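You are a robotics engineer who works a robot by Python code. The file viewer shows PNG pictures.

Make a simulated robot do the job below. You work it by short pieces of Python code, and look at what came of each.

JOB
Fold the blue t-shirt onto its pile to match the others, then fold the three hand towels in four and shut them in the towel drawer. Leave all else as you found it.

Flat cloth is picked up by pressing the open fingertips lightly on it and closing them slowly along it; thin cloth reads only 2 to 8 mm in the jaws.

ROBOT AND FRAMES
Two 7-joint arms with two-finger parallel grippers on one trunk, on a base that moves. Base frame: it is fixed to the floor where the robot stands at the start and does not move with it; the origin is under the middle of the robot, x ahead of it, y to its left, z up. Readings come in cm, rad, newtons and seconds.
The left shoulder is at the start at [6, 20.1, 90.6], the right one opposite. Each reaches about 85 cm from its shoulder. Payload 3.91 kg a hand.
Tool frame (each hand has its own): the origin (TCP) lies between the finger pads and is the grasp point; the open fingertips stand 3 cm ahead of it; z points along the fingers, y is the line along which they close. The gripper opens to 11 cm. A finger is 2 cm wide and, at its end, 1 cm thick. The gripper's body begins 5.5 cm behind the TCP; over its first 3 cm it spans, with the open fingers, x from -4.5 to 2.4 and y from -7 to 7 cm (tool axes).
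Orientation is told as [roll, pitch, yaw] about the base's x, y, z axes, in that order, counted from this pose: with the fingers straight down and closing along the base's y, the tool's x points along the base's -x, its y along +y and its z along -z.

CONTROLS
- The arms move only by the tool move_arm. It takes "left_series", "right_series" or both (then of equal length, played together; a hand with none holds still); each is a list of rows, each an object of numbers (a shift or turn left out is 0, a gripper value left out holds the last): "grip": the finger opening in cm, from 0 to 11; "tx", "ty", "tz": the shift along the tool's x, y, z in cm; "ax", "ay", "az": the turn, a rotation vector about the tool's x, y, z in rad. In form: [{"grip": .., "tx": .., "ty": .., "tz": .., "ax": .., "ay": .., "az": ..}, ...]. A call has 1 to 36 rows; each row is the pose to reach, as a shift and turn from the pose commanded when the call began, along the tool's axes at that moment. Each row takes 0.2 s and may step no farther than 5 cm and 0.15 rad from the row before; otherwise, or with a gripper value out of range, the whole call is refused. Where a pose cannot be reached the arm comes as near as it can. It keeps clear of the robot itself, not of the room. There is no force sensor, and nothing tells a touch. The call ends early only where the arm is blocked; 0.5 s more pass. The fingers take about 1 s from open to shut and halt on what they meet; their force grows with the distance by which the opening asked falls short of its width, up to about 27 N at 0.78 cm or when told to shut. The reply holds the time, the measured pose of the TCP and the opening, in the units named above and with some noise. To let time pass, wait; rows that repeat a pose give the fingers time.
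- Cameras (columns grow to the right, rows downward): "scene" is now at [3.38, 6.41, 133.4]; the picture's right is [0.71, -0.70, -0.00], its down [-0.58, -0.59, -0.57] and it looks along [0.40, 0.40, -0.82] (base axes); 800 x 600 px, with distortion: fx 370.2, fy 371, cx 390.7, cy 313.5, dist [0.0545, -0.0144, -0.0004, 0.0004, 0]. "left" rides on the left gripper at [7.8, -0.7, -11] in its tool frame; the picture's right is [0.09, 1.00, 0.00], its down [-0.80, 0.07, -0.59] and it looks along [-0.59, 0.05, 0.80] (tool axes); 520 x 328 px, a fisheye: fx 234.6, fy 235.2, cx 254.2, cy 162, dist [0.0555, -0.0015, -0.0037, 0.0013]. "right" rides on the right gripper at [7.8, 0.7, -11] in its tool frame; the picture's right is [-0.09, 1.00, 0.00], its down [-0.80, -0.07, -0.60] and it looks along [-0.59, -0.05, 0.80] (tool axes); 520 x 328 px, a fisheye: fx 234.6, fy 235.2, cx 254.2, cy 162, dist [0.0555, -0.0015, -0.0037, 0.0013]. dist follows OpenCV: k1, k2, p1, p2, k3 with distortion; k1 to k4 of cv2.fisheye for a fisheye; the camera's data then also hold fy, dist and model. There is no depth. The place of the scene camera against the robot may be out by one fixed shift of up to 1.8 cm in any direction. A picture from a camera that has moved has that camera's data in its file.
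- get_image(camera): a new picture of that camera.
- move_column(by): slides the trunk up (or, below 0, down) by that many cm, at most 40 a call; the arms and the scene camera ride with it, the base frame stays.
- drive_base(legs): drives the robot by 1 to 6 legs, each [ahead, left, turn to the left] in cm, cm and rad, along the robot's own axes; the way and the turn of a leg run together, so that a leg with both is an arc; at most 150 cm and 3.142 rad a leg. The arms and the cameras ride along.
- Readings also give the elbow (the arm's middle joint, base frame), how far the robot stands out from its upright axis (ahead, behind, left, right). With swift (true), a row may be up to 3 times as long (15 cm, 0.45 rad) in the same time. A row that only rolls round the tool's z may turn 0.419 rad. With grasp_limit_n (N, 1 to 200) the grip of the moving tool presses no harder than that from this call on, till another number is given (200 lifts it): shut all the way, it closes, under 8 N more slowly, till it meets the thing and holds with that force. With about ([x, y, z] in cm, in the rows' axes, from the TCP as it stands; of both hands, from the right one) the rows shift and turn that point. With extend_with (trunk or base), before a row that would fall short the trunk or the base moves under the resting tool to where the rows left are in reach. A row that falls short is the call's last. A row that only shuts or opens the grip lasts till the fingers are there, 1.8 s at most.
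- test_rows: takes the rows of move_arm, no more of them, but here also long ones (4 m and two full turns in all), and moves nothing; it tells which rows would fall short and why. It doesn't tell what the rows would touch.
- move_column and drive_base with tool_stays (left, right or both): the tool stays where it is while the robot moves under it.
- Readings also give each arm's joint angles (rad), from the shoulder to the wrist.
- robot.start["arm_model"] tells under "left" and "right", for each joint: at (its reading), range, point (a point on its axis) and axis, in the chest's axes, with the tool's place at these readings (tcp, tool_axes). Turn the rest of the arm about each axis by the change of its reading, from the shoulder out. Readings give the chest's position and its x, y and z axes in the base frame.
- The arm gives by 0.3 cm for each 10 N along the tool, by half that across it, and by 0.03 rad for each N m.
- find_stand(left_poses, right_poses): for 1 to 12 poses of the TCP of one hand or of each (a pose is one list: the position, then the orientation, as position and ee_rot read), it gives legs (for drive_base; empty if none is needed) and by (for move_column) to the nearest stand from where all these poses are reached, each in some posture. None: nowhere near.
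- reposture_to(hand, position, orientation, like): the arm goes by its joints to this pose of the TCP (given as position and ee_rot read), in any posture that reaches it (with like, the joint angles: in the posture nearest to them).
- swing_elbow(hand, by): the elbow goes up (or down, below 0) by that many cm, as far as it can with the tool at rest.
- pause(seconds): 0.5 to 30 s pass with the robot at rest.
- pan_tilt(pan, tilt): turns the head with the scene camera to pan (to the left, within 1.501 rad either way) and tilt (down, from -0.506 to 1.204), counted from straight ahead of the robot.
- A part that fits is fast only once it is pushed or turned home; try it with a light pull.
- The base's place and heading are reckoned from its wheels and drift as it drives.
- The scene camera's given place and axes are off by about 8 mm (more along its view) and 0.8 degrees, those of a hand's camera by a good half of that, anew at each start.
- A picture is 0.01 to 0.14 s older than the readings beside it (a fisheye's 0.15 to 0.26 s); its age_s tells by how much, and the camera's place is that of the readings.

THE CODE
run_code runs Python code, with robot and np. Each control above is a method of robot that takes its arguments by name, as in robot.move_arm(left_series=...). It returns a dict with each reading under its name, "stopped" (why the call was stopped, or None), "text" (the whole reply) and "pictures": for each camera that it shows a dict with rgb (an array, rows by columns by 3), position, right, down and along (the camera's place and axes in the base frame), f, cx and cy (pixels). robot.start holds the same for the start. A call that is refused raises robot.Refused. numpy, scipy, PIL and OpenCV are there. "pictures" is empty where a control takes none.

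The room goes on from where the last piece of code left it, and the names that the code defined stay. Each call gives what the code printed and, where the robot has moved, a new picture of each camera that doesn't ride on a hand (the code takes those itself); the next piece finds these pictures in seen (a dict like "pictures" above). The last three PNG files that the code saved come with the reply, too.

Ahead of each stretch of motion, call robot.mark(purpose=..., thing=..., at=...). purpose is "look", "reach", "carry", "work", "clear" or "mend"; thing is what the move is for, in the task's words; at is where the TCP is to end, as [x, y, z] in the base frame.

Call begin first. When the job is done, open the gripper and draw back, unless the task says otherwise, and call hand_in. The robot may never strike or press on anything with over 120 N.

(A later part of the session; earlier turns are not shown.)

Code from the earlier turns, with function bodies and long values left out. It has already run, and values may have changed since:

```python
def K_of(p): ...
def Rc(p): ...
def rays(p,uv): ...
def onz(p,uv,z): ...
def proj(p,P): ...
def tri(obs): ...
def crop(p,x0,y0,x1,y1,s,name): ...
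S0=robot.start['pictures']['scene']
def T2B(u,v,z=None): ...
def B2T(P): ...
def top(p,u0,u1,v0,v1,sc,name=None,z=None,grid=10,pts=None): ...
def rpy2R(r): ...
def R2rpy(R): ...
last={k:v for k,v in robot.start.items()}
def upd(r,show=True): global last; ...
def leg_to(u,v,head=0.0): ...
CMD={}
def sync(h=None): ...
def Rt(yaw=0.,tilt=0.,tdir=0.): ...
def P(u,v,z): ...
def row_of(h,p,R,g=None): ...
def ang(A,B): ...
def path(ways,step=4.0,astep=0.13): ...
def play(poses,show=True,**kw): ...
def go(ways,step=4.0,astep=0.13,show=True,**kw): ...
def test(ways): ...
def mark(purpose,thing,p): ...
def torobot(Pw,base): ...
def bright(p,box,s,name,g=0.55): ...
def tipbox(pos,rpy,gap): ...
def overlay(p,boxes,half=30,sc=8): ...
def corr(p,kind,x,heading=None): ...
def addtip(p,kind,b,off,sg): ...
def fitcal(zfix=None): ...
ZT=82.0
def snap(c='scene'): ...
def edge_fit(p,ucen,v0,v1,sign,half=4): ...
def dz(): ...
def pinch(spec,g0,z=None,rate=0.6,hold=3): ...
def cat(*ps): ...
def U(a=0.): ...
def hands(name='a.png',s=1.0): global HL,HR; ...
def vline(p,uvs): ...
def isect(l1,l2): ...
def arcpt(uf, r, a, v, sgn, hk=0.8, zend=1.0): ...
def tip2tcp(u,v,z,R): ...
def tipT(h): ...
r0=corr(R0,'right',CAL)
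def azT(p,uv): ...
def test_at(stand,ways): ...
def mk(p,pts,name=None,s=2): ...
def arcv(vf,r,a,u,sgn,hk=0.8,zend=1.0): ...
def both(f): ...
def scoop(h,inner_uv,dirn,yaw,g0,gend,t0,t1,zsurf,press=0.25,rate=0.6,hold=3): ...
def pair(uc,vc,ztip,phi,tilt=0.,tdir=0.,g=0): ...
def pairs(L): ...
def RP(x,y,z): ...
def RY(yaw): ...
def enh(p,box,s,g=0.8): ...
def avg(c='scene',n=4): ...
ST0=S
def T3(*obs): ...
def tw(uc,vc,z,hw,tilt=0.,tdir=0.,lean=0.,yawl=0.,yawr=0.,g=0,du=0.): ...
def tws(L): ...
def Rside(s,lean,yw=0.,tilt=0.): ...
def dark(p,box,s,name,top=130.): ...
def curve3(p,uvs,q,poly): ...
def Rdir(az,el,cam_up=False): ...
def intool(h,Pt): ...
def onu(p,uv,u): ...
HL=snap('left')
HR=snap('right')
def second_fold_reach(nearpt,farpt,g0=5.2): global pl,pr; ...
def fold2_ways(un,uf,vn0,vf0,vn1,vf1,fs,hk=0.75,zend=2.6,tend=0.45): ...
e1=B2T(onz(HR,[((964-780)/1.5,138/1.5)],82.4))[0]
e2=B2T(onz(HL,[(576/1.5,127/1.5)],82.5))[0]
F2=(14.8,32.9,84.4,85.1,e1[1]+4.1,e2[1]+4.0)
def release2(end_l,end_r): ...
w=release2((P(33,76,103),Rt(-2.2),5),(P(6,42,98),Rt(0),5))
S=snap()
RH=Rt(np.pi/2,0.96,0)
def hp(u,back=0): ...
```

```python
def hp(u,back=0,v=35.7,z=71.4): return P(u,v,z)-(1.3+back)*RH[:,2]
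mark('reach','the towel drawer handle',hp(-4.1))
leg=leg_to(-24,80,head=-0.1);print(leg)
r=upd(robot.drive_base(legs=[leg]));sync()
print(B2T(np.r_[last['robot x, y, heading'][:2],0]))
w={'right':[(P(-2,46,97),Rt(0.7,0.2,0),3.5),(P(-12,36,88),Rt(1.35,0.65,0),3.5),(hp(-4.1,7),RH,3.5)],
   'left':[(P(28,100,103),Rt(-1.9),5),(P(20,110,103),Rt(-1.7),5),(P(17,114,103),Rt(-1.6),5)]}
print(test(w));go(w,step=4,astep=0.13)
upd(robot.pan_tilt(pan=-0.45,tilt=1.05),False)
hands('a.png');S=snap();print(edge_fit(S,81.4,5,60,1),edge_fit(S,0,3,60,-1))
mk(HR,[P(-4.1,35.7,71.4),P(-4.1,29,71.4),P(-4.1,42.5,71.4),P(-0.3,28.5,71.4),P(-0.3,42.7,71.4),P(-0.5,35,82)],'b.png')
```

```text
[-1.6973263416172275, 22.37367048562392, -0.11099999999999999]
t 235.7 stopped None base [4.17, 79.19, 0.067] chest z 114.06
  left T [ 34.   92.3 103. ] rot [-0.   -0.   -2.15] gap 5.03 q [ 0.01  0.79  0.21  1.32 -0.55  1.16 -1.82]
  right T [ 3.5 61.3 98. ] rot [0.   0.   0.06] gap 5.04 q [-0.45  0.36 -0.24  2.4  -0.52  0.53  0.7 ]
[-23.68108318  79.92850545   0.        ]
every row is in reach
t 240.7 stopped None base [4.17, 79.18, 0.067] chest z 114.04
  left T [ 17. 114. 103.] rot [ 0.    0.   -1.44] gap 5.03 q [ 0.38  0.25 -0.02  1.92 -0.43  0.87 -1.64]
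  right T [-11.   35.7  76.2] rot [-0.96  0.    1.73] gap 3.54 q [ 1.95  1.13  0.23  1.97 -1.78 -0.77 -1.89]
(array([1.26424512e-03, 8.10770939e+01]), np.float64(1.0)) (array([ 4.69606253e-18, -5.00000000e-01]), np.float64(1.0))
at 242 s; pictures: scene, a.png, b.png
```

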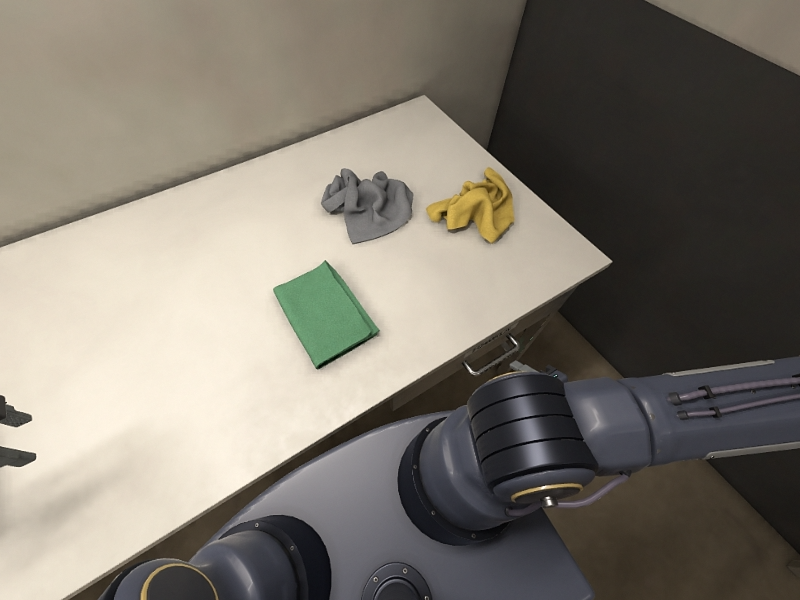

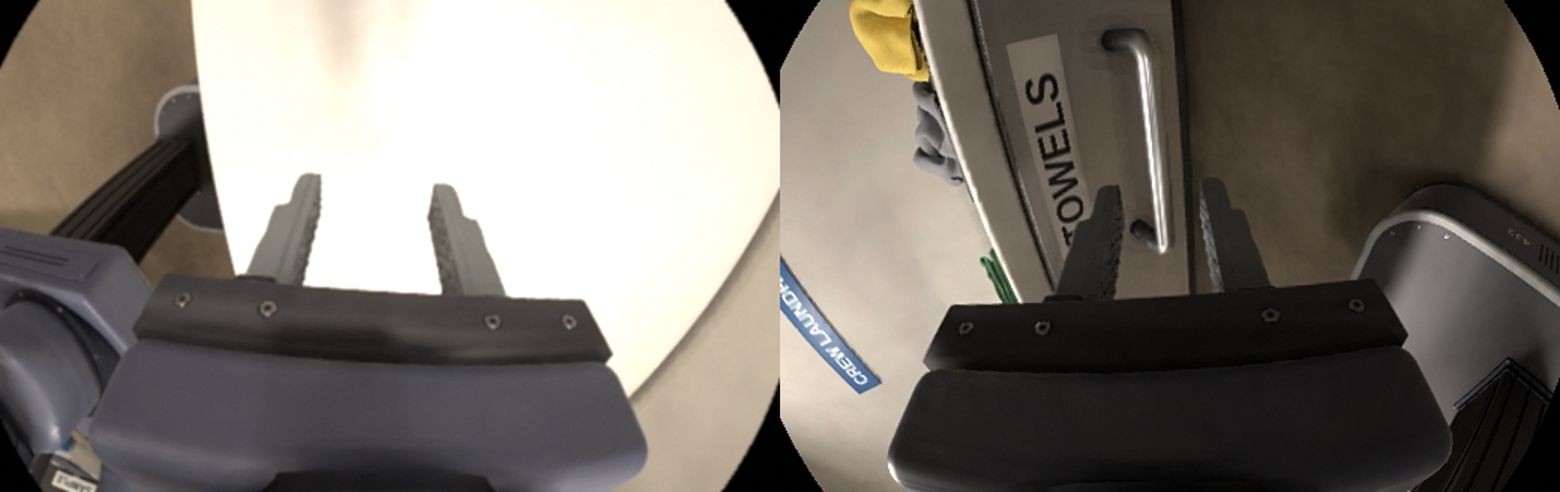

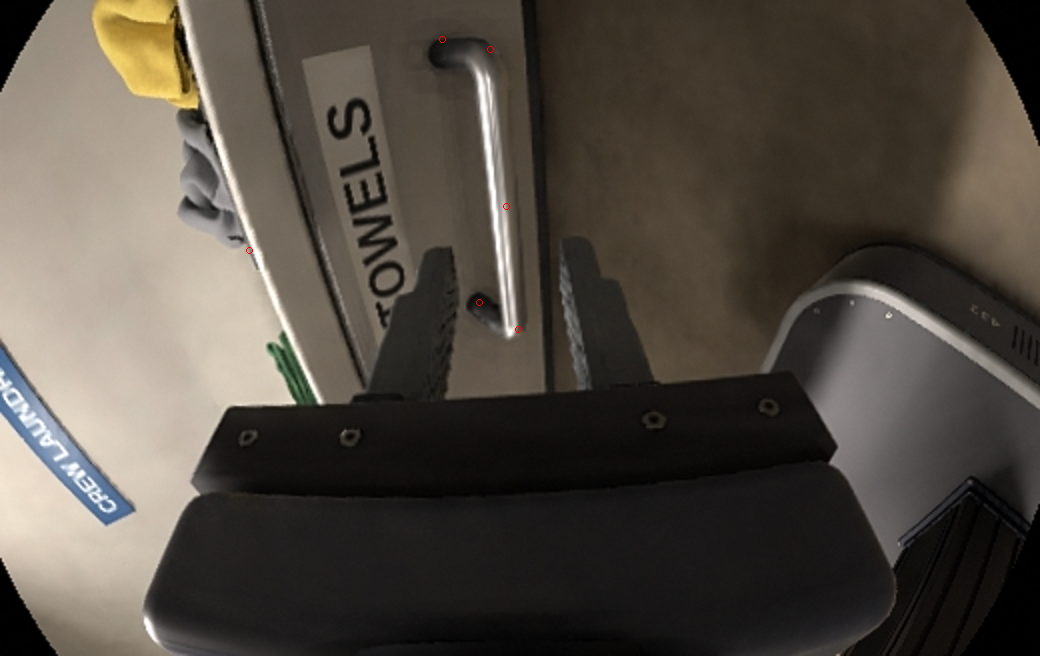

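```python
def hp(u,back=0,v=35.9,z=71.7): return P(u,v,z)-(1.3+back)*RH[:,2]
print(test({'right':[(hp(-3.9),RH,3.5),(hp(-24),RH,0),(hp(-36),RH,0),(hp(-36,6),RH,0)]}))
go({'right':[(hp(-3.9,2),RH,3.3),(hp(-3.9),RH,3.3)]},step=[2.5,1],show=False)
p,R=CMD['right'];play({'right':[(p,R,0)]})
hands('a.png')
mark('work','open the towel drawer',hp(-24))
go({'right':[(hp(-5.5),RH,0),(hp(-24),RH,0)]},step=[0.8,2])
hands('b.png');S=snap()
```

```text
every row is in reach
t 244.3 stopped None base [4.17, 79.18, 0.067] chest z 114.03
  left T [ 17.  113.9 103. ] rot [ 0.    0.01 -1.44] gap 5.03 q [ 0.38  0.26 -0.02  1.92 -0.43  0.87 -1.64]
  right T [-4.9 35.8 72.4] rot [-0.96 -0.    1.74] gap 1.4 q [ 1.86  1.28  0.33  1.89 -1.61 -0.65 -2.  ]
t 247.1 stopped None base [4.17, 79.18, 0.067] chest z 114.02
  left T [ 17.  113.9 103. ] rot [ 0.    0.01 -1.44] gap 5.03 q [ 0.38  0.26 -0.02  1.92 -0.43  0.87 -1.64]
  right T [-25.1  35.7  72.3] rot [-0.96 -0.    1.74] gap 1.4 q [ 2.02  1.24 -0.1   1.66 -1.99 -1.14 -1.79]
at 247 s; pictures: scene, a.png, b.png
```

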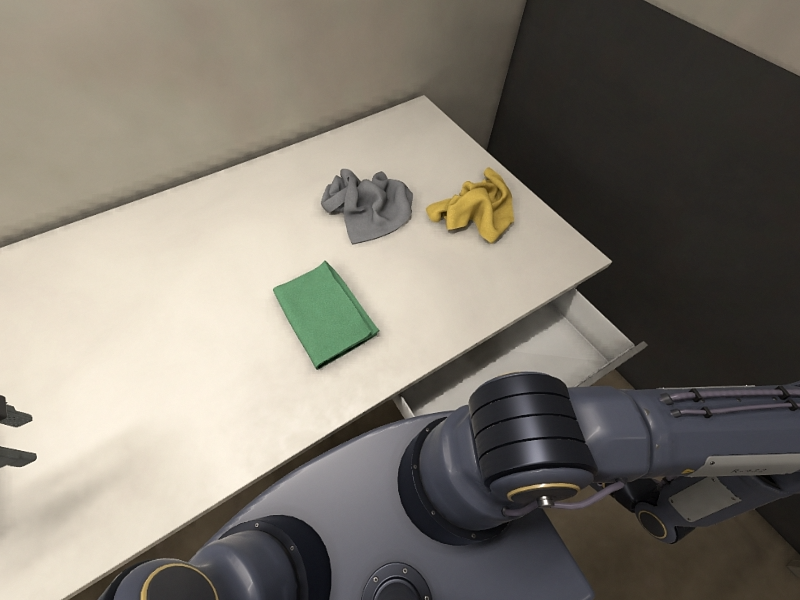

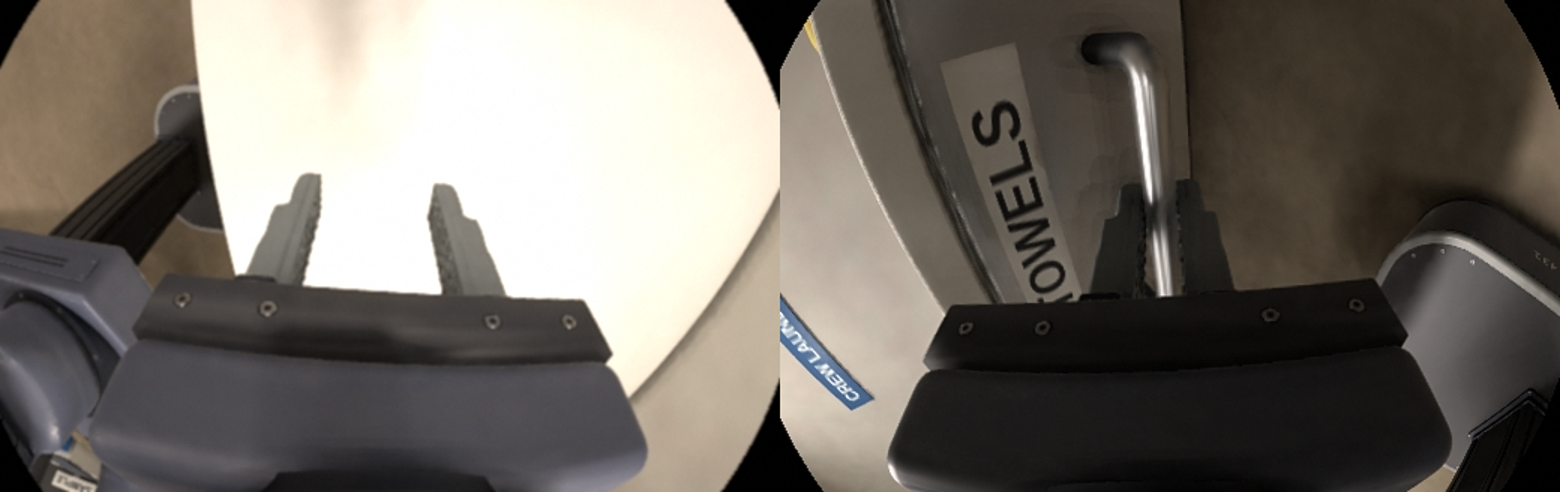

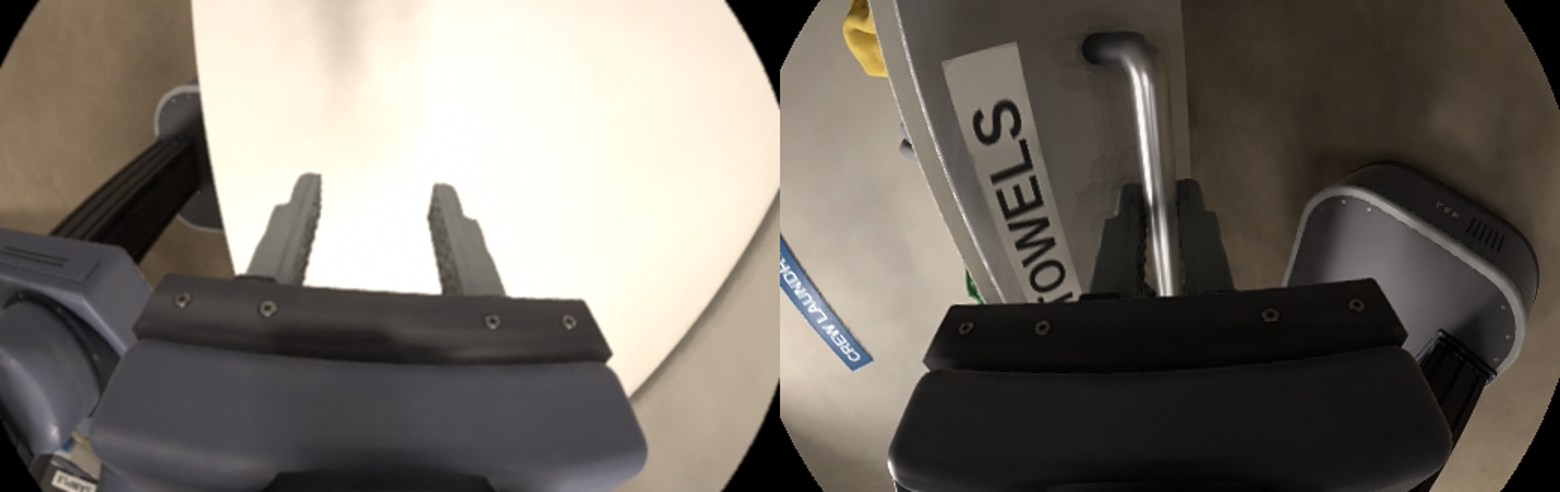

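```python
S=avg();enh(S,(380,270,680,440),4,0.7).save('a.png')
for z in (65,66,67): print(z,B2T(onz(S,[(563,317),(608,360),(415,411)],z)).round(1).tolist())
for z in (76,77,78): print(z,B2T(onz(S,[(575,289),(634,345),(646,343),(399,397),(412,416)],z)).round(1).tolist())
```

```text
65 [[-2.5, 9.1, 65.0], [-17.7, 8.5, 65.0], [-2.7, 58.5, 65.0]]
66 [[-2.7, 9.8, 66.0], [-17.8, 9.3, 66.0], [-2.9, 58.7, 66.0]]
67 [[-2.8, 10.6, 67.0], [-17.8, 10.0, 67.0], [-3.1, 58.9, 67.0]]
76 [[-0.2, 8.8, 76.0], [-18.5, 8.8, 76.0], [-19.5, 6.1, 76.0], [-0.4, 61.9, 76.0], [-5.3, 61.8, 76.0]]
77 [[-0.4, 9.7, 77.0], [-18.5, 9.7, 77.0], [-19.5, 7.0, 77.0], [-0.6, 62.1, 77.0], [-5.5, 62.0, 77.0]]
78 [[-0.7, 10.5, 78.0], [-18.5, 10.5, 78.0], [-19.5, 7.9, 78.0], [-0.8, 62.3, 78.0], [-5.7, 62.1, 78.0]]
at 247 s; pictures: a.png
```

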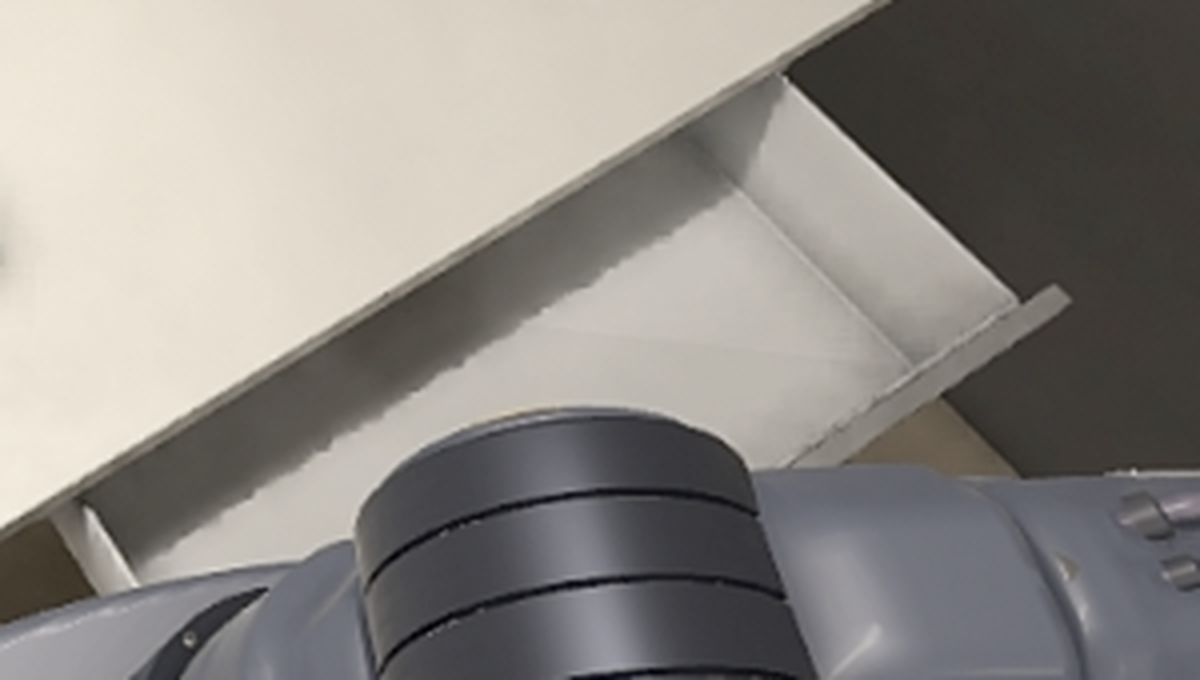

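```python
for u in (-29.5,-34):
    go({'right':[(hp(u),RH,0)]},step=0.9,show=False)
    e=B2T(last['right_position'])-B2T(CMD['right'][0]);print(u,e.round(2),last['right_finger_gap'])
    if e[0]>0.45:break
hands('b.png');print(last['right_joint angles'])
```

```text
-29.5 [ 0.11 -0.11 -0.11] 1.4
-34 [ 0.06 -0.04  0.02] 1.4
[2.061, 1.33, -0.312, 1.407, -2.026, -1.422, -1.733]
at 250 s; pictures: scene, b.png
```

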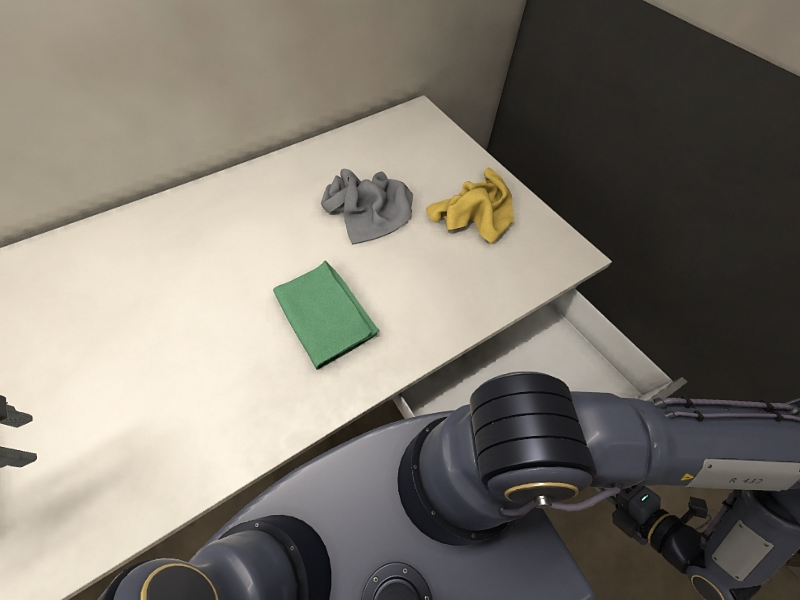

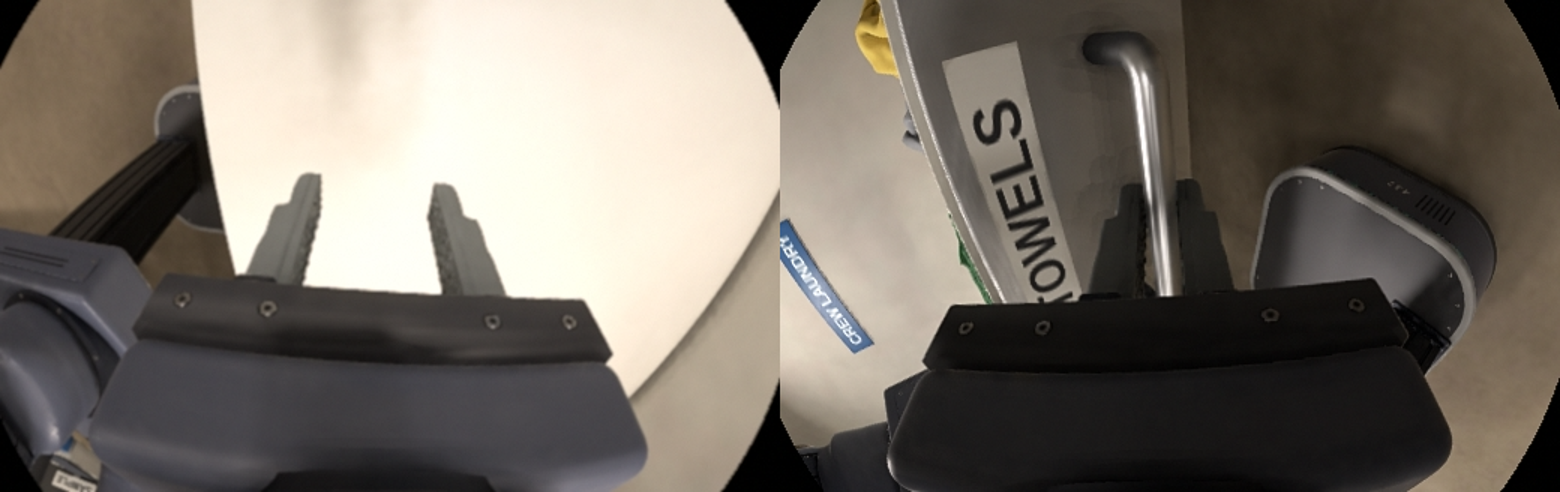

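```python
print(B2T(onz(S,[(317,368),(379,331),(275,288),(326,262)],83)).round(1))
sg,pg=scoop('right',(17.6,67.2),0,np.pi/2,6.2,2.0,0.2,0.3,82.2)
p,R=CMD['right']
w={'right':[(p,R,3.5),(hp(-34,5),RH,3.5),(P(-36,35,88),Rt(np.pi/2,0.6,0),5),(P(-12,34,96),Rt(np.pi/2,0.15,0),6.2),(P(8,48,97),Rt(np.pi/2,0.05,0),6.2),(sg[0]+[0,0,6],sg[1],6.2),(sg[0]+[0,0,2.2],sg[1],6.2)]}
print(test(w))
mark('clear','the towel drawer handle',hp(-34,5))
play({'right':[(p,R,3.3)]},show=False)
mark('reach','the folded green hand towel',sg[0])
w['right']=w['right'][1:]
go(w,step=[2,4,4.5,4.5,4,1.5])
hands('a.png')
```

```text
[[12.1 74.4 83. ]
 [12.7 59.  83. ]
 [35.1 73.9 83. ]
 [35.7 60.3 83. ]]
every row is in reach
t 258.5 stopped None base [4.17, 79.18, 0.067] chest z 114.11
  left T [ 17.2 114.1 103. ] rot [-0.   -0.   -1.44] gap 5.03 q [ 0.39  0.26 -0.01  1.92 -0.42  0.87 -1.65]
  right T [14.  67.1 87.9] rot [-0.2   0.    1.74] gap 6.18 q [-0.78  1.01 -0.6   2.14 -1.89 -0.12  0.64]
at 259 s; pictures: scene, a.png
```

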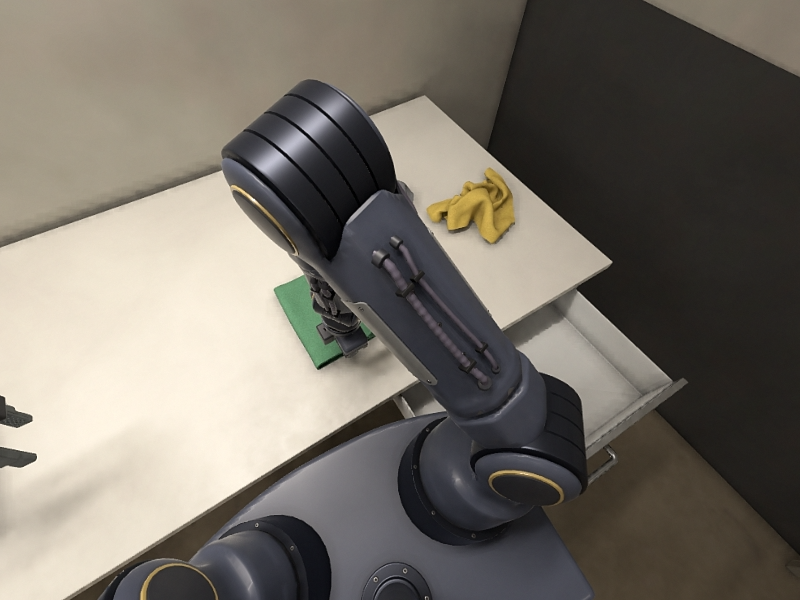

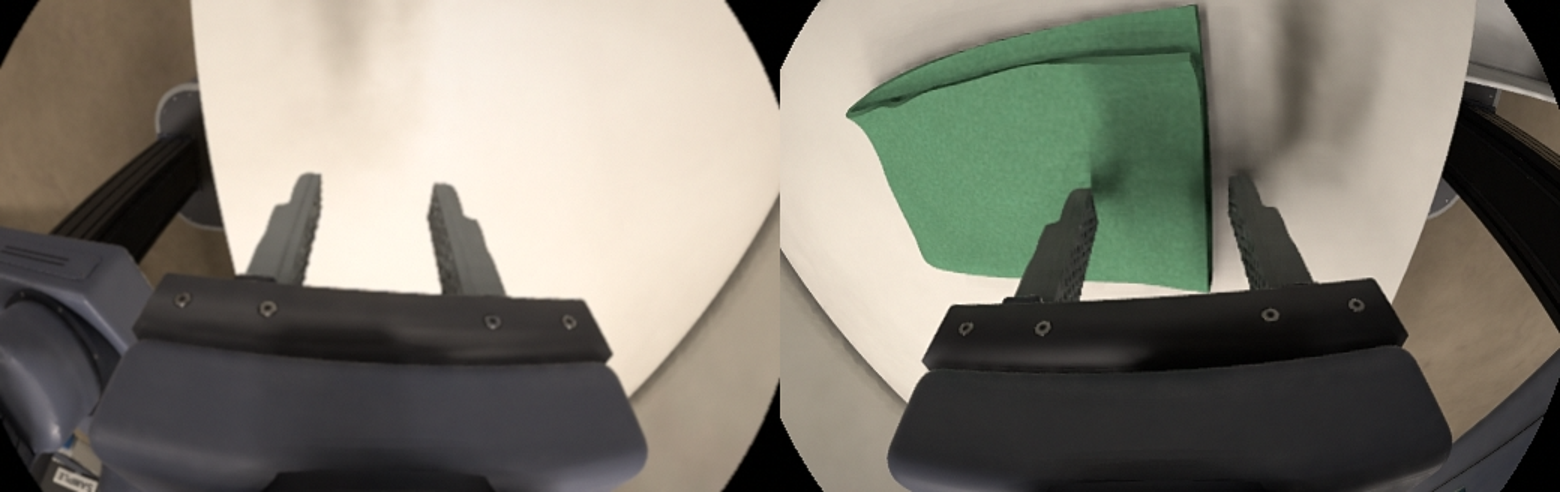

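```python
go({'right':[(sg[0],sg[1],6.2)]},step=0.75,show=False);print(dz())
play({'right':pg});print(dz(),tipT('right'))
mark('carry','the folded green hand towel',P(-19,19,73))
Rg=Rt(np.pi/2,0.2,0)
go({'right':[(tip2tcp(19,67.2,90,Rg),Rg,0)]},step=1.6)
hands('a.png')
```

```text
{'left': np.float64(0.01), 'right': np.float64(0.22)}
t 262.4 stopped None base [4.17, 79.18, 0.067] chest z 114.2
  left T [ 17.2 114.1 103. ] rot [-0.   -0.   -1.44] gap 5.03 q [ 0.39  0.26 -0.01  1.92 -0.42  0.87 -1.65]
  right T [15.7 67.2 85.8] rot [-0.31 -0.    1.73] gap 1.12 q [-0.37  0.97 -0.14  2.12 -2.11  0.31  0.68]
{'left': np.float64(0.01), 'right': np.float64(0.46)} [16.64466351 67.2        82.45238435]
t 264.2 stopped None base [4.17, 79.18, 0.067] chest z 114.1
  left T [ 17.2 114.1 103. ] rot [-0.   -0.   -1.44] gap 5.03 q [ 0.39  0.26 -0.01  1.92 -0.42  0.87 -1.65]
  right T [18.5 67.2 92.9] rot [-0.2  -0.    1.73] gap 1.0 q [-1.03  1.08 -0.97  2.01 -2.07 -0.5   0.89]
at 264 s; pictures: scene, a.png
```

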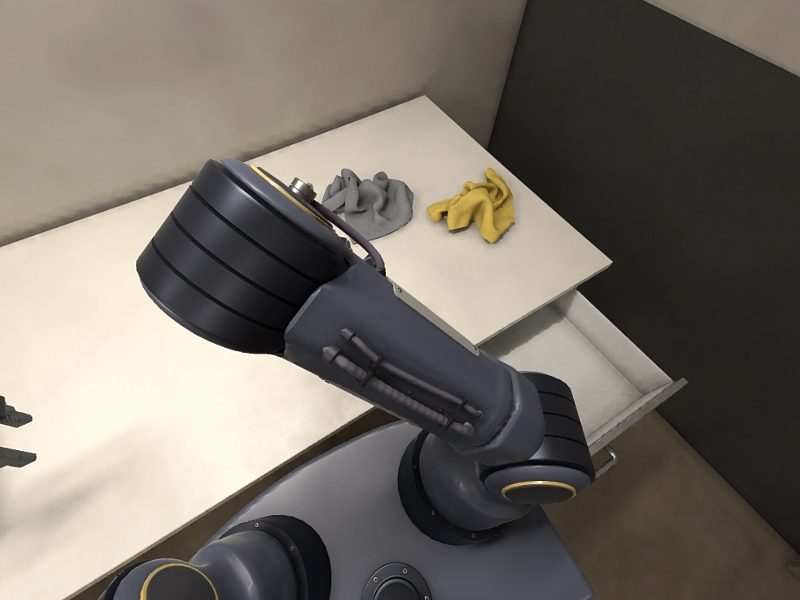

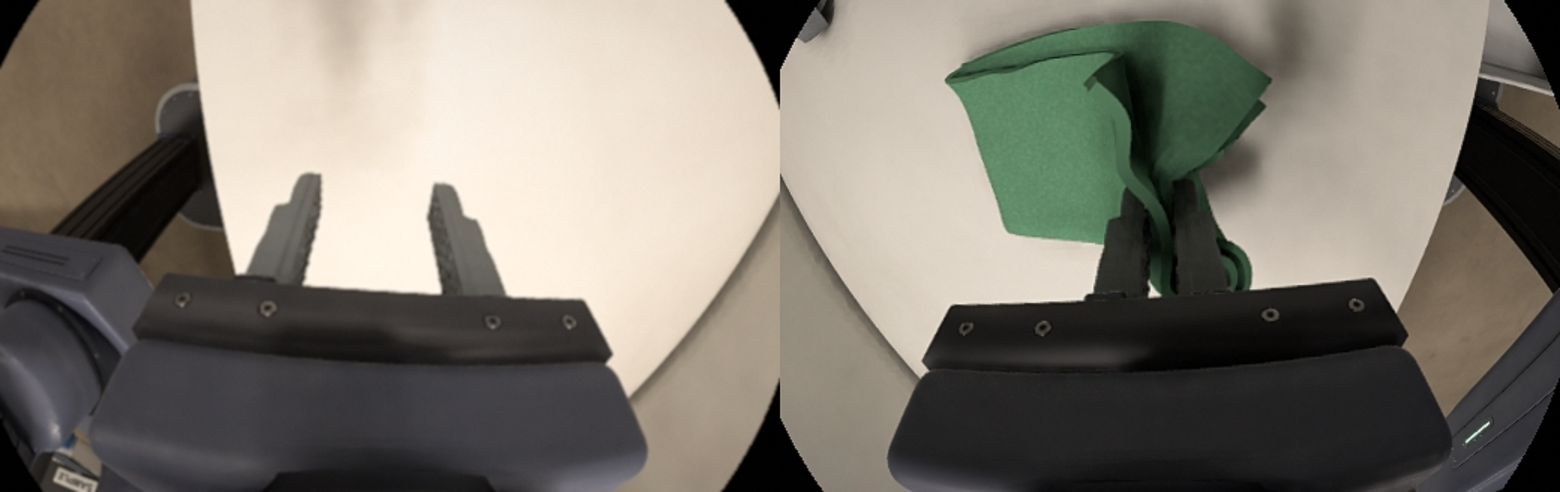

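```python
HR=avg('right');dark(HR,(190,0,350,210),5.5,'a.png',150)
```

```text
at 264 s; pictures: a.png
```

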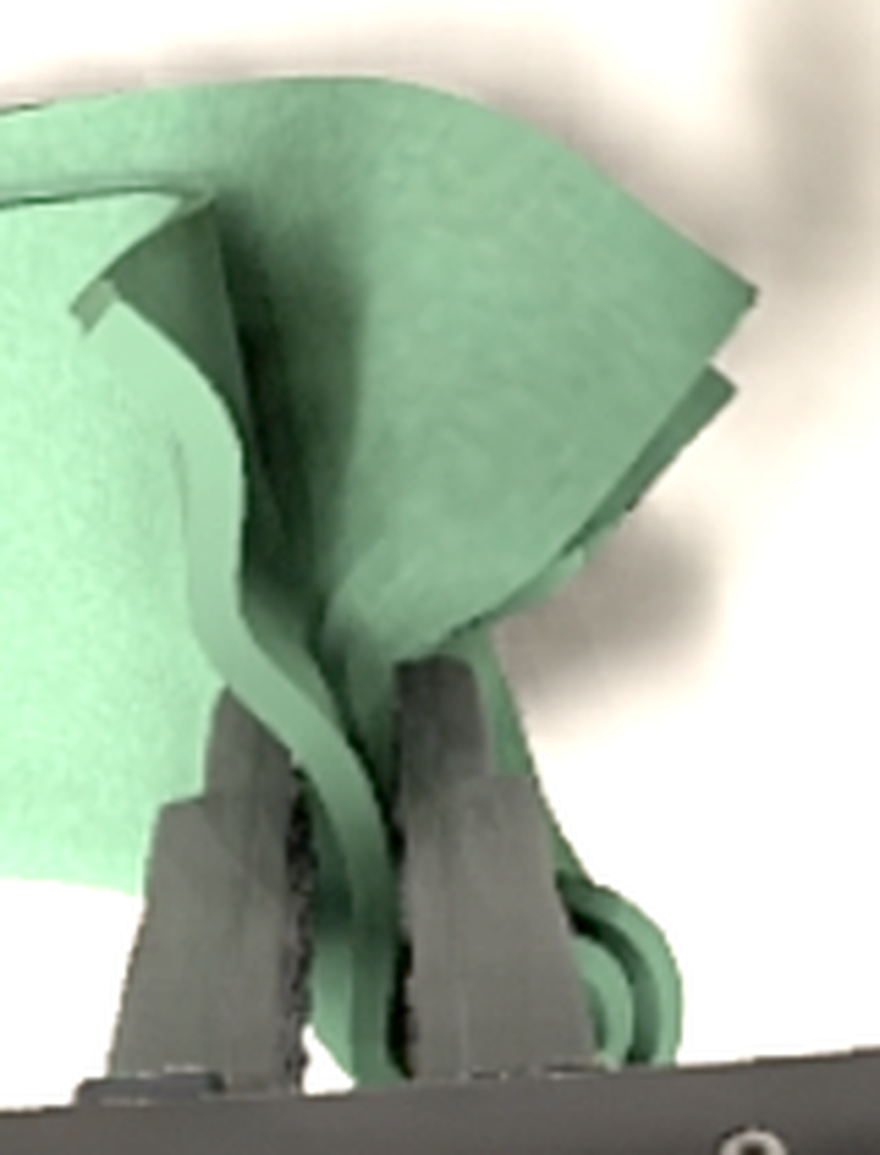

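```python
R1=Rt(np.pi/2,0.1,0);R0_=Rt(np.pi/2)
w={'right':[(tip2tcp(23,66,98,R1),R1,0),(tip2tcp(22,60,104.5,R0_),R0_,0),(P(8,42,108),R0_,0),(P(-6,22,106),R0_,0),(P(-6.5,19.8,95),R0_,0)]}
print(test(w));go(w,step=[2.5,3,3.5,3.5,2.5])
hands('a.png');S=snap();enh(S,(460,220,700,460),4,0.7).save('b.png')
```

```text
every row is in reach
t 270.6 stopped None base [4.17, 79.18, 0.067] chest z 114.16
  left T [ 17.2 114.  103. ] rot [-0.    0.   -1.44] gap 5.03 q [ 0.39  0.26 -0.01  1.92 -0.42  0.87 -1.65]
  right T [-6.5 19.7 95.1] rot [-0.    0.    1.74] gap 0.99 q [ 0.28  0.73 -1.25  1.75 -2.32 -0.88 -0.3 ]
at 271 s; pictures: scene, a.png, b.png
```

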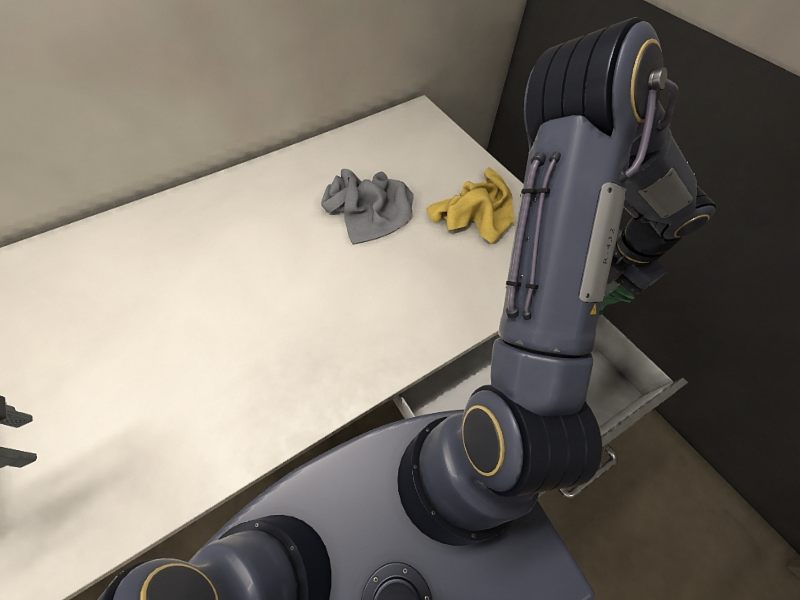

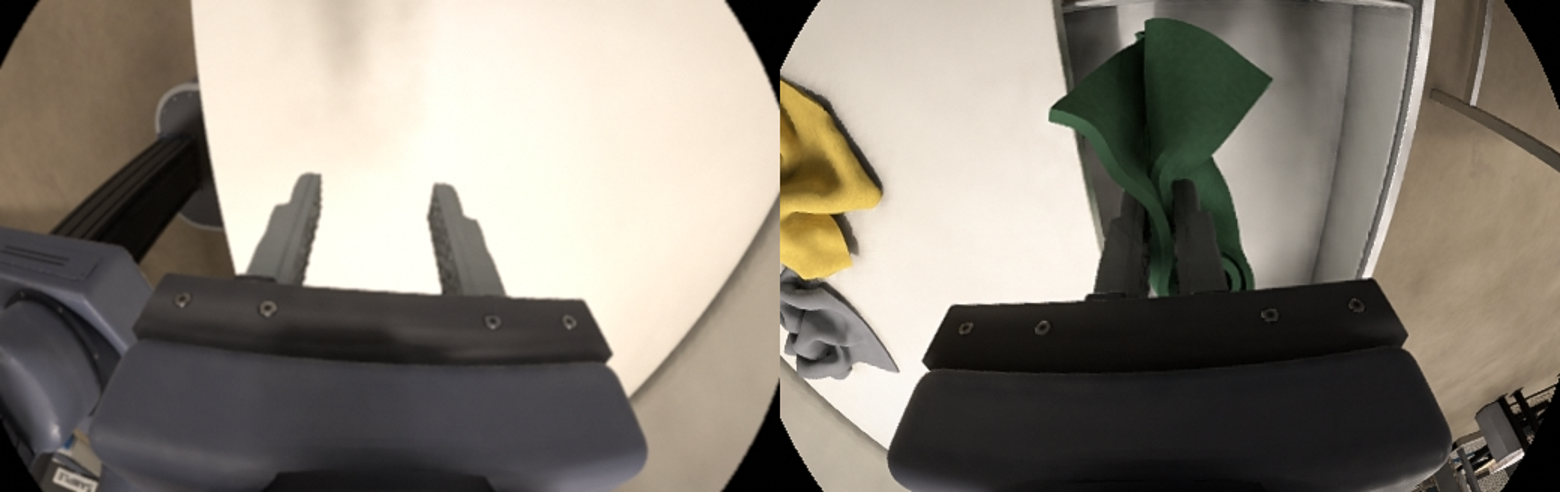

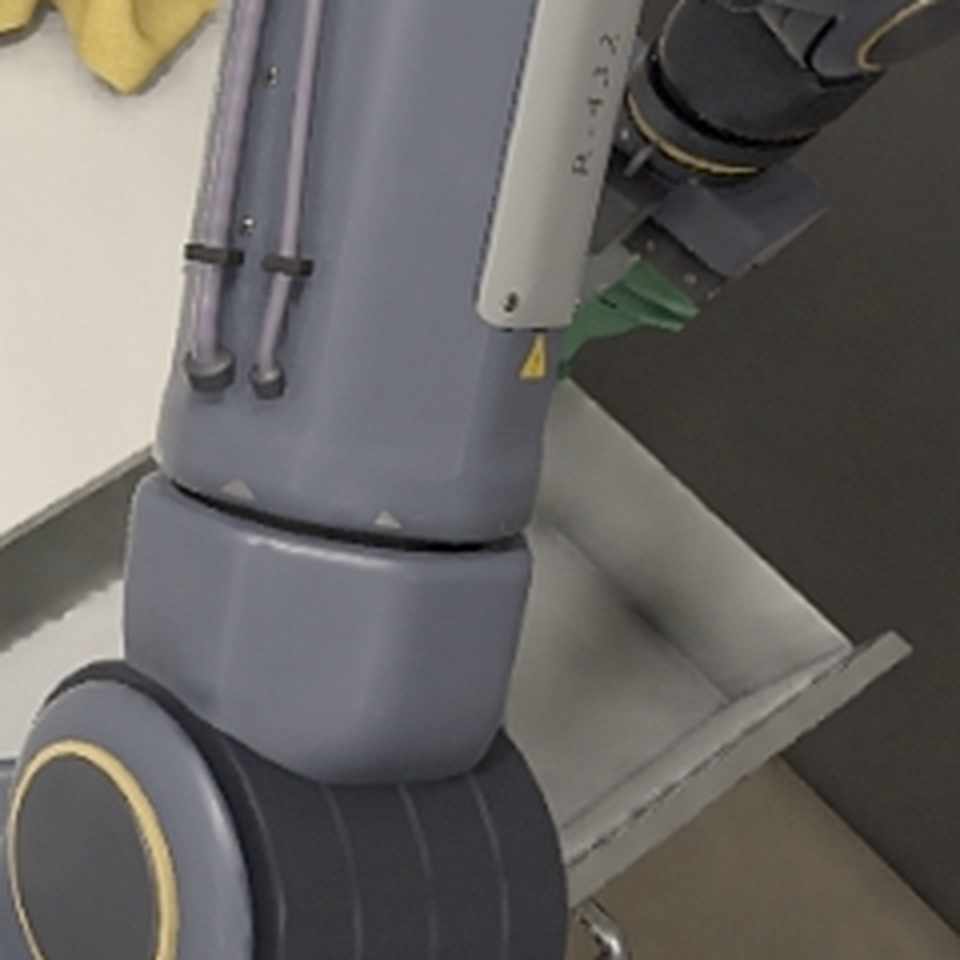

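```python
HR=avg('right');dark(HR,(170,0,450,200),4,'a.png',220)
T3((S,(642,395)),(HR,(381,5)))
T3((S,(672,381)),(HR,(421,3)))
print(onu(HR,[(372,73),(360,160),(381,5)],-28.4))
print(B2T(onz(HR,[(416,60),(400,140),(420,5)],78)).round(1))
```

```text
[-27.8  10.9  67.7] [0.3, 0.3]
[-28.2  10.3  77.6] [0.09, 0.09]
[[-28.4  23.6  64.9]
 [-28.4  42.9  66. ]
 [-28.4  11.   66.1]]
[[-28.1  17.8  78. ]
 [-28.5  30.4  78. ]
 [-27.7  10.6  78. ]]
at 273 s; pictures: a.png
```

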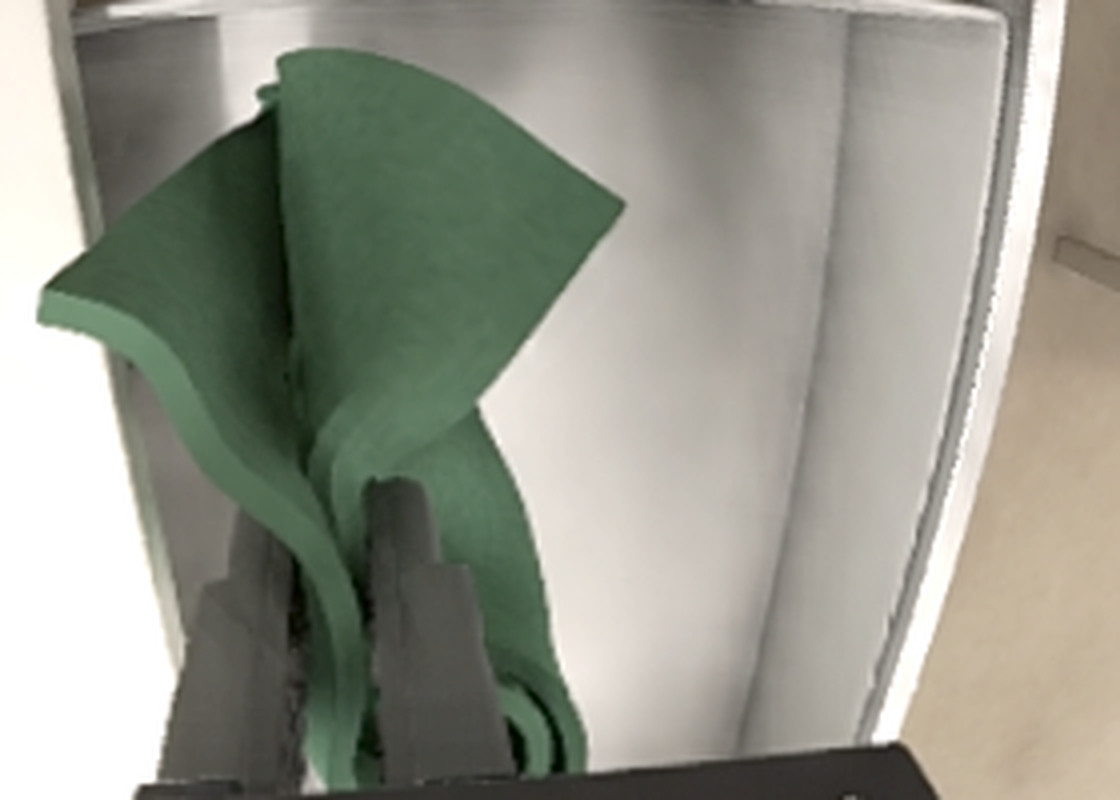

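```python
def lay_in(v,R=None):
    R=Rt(np.pi/2) if R is None else R
    return {'right':[(tip2tcp(u,v,z,R),R,0) for u,z in [(-5,87),(-6,83.3),(-10,78.7),(-15,74.3),(-19.3,71.2)]]}
w=lay_in(19.9);print(test(w));go(w,step=[2,1.3,1.6,1.6,1.3])
hands('a.png')
```

```text
every row is in reach
t 276.9 stopped None base [4.17, 79.18, 0.067] chest z 114.16
  left T [ 17.2 113.9 103.1] rot [-0.    0.   -1.44] gap 5.03 q [ 0.39  0.26 -0.01  1.92 -0.42  0.87 -1.65]
  right T [-19.4  20.   74.2] rot [-0.   -0.    1.73] gap 0.99 q [ 0.97  1.06 -0.74  1.66 -1.83 -0.55 -0.96]
at 277 s; pictures: scene, a.png
```

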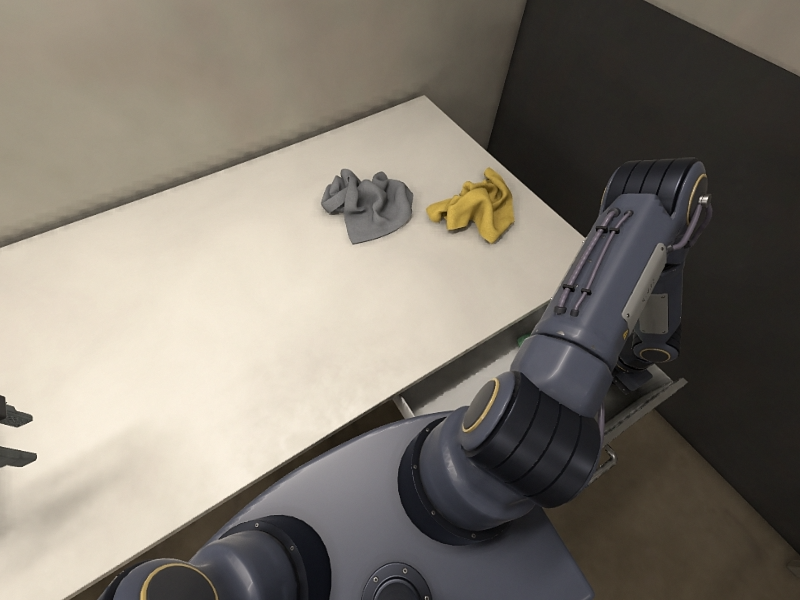

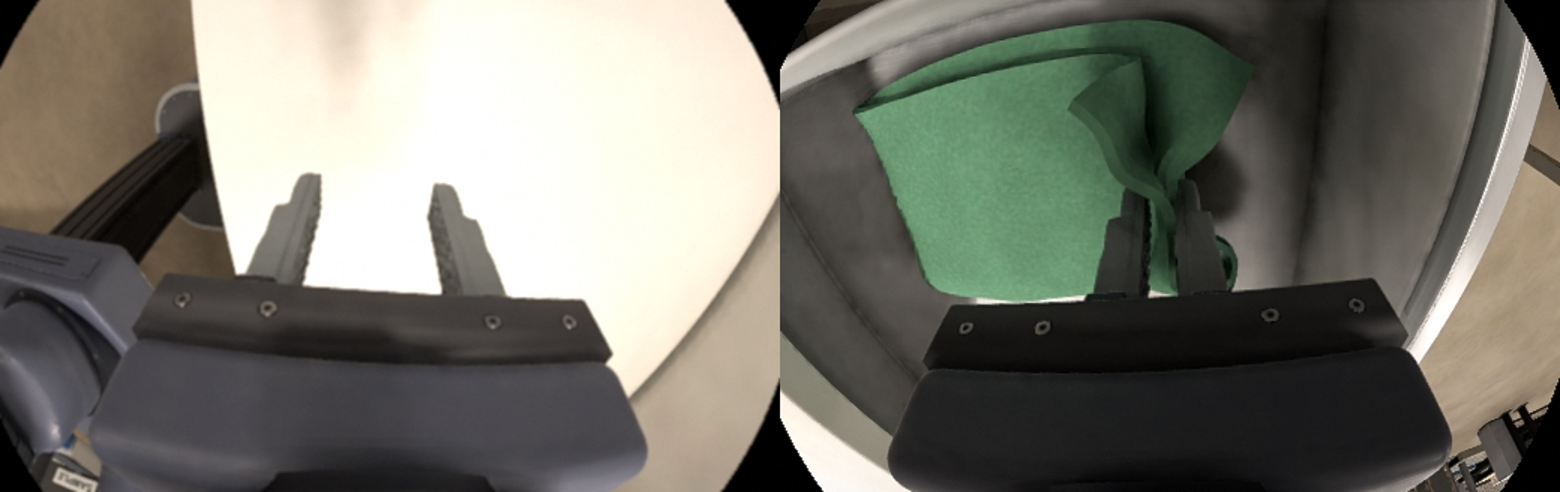

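```python
def let_in(v):
    R=Rt(np.pi/2)
    return {'right':[(tip2tcp(-19.9,v,71.2,R),R,2.2),(tip2tcp(-21.2,v,71.2,R),R,4.0),(tip2tcp(-23,v,71.4,R),R,4.0),(tip2tcp(-23,v,75,R),R,4.0),(tip2tcp(-19,v,85,R),R,4.0)]}
w=let_in(19.9);mark('clear','the green hand towel in the drawer',w['right'][-1][0])
go(w,step=[0.3,0.45,0.6,1.3,3])
hands('a.png');HR=avg('right');top(HR,-32,6,4,44,22,'b.png',z=68.5,grid=2)
```

```text
t 280.7 stopped None base [4.17, 79.18, 0.067] chest z 114.16
  left T [ 17.2 113.9 103.1] rot [-0.    0.   -1.44] gap 5.03 q [ 0.39  0.26 -0.01  1.92 -0.42  0.87 -1.65]
  right T [-19.1  19.9  88.1] rot [-0.   -0.    1.73] gap 4.0 q [ 0.73  0.75 -1.03  1.83 -2.13 -0.73 -0.76]
at 281 s; pictures: scene, a.png, b.png
```

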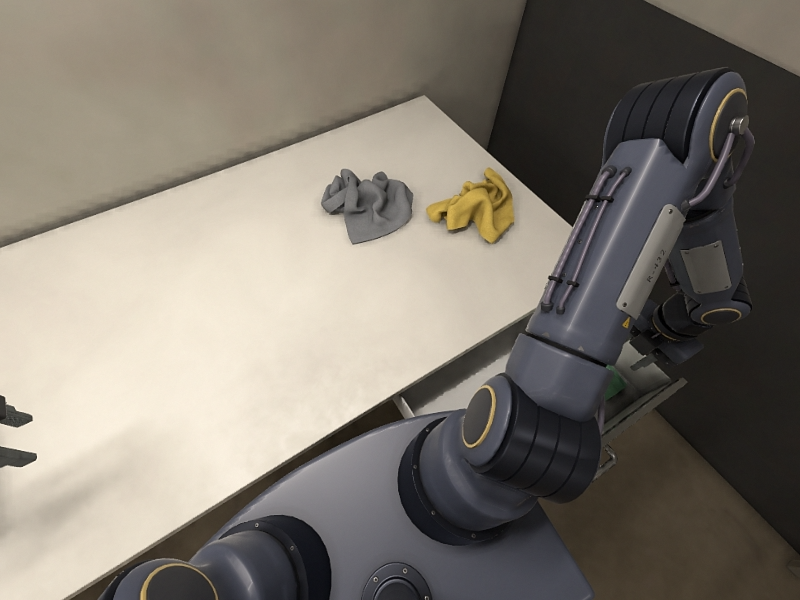

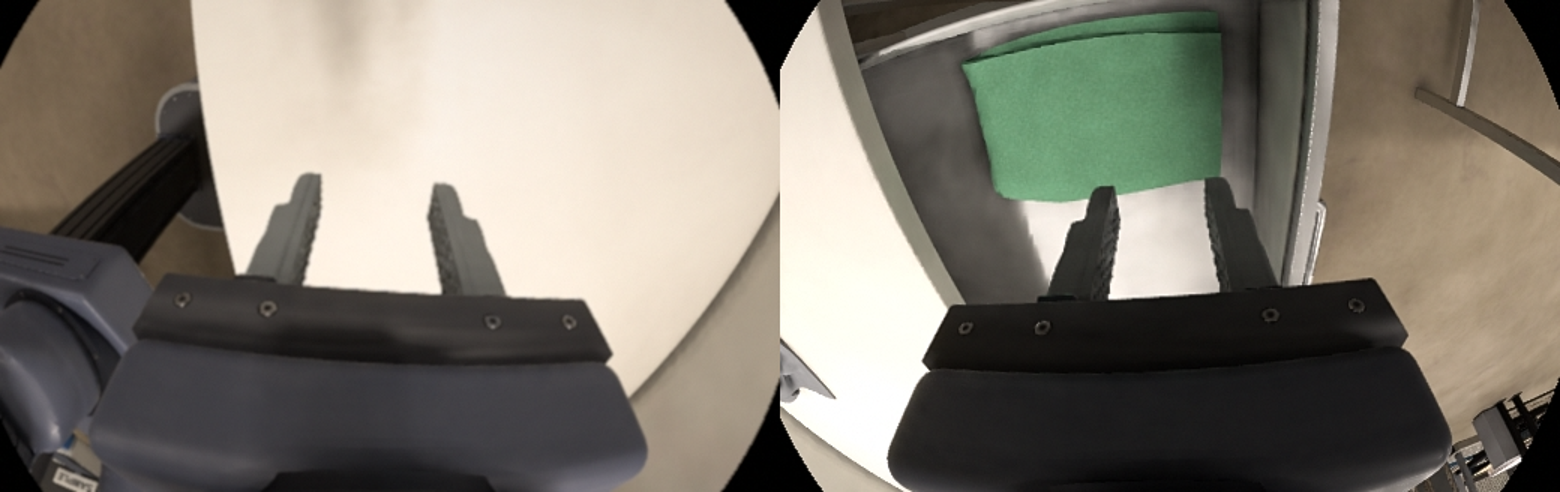

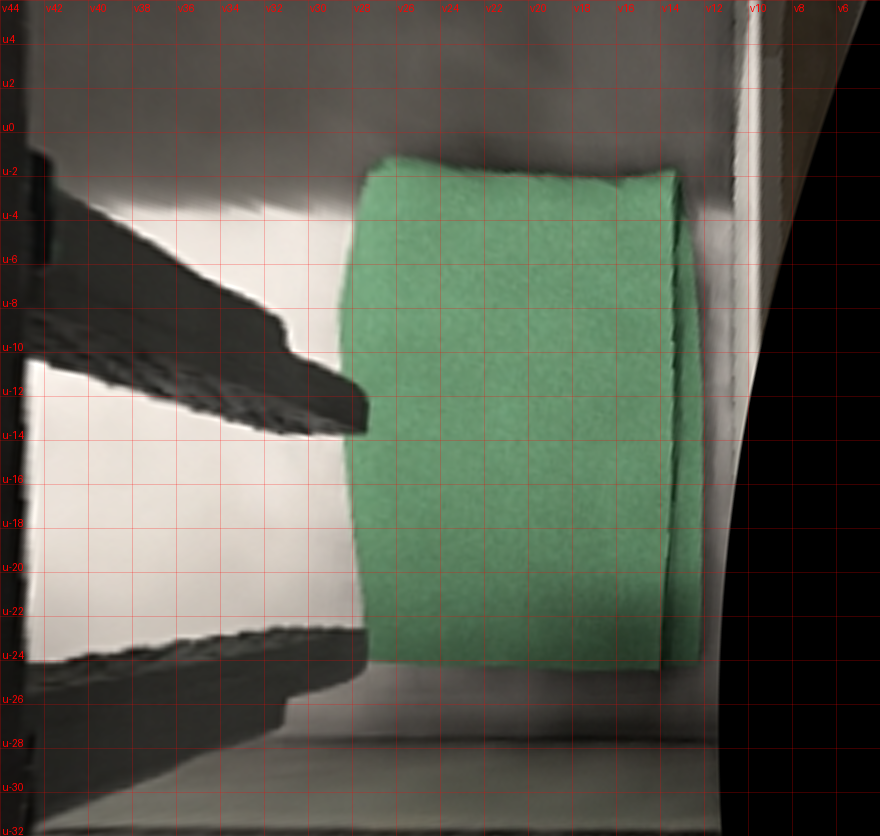

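```python
S=avg('scene',6);SD=S
enh(ST0,(400,225,515,320),9,0.8).save('a.png');enh(S,(310,160,425,250),9,0.8).save('b.png');enh(S0,(415,70,540,170),8,0.9).save('c.png')
```

```text
at 281 s; pictures: a.png, b.png, c.png
```

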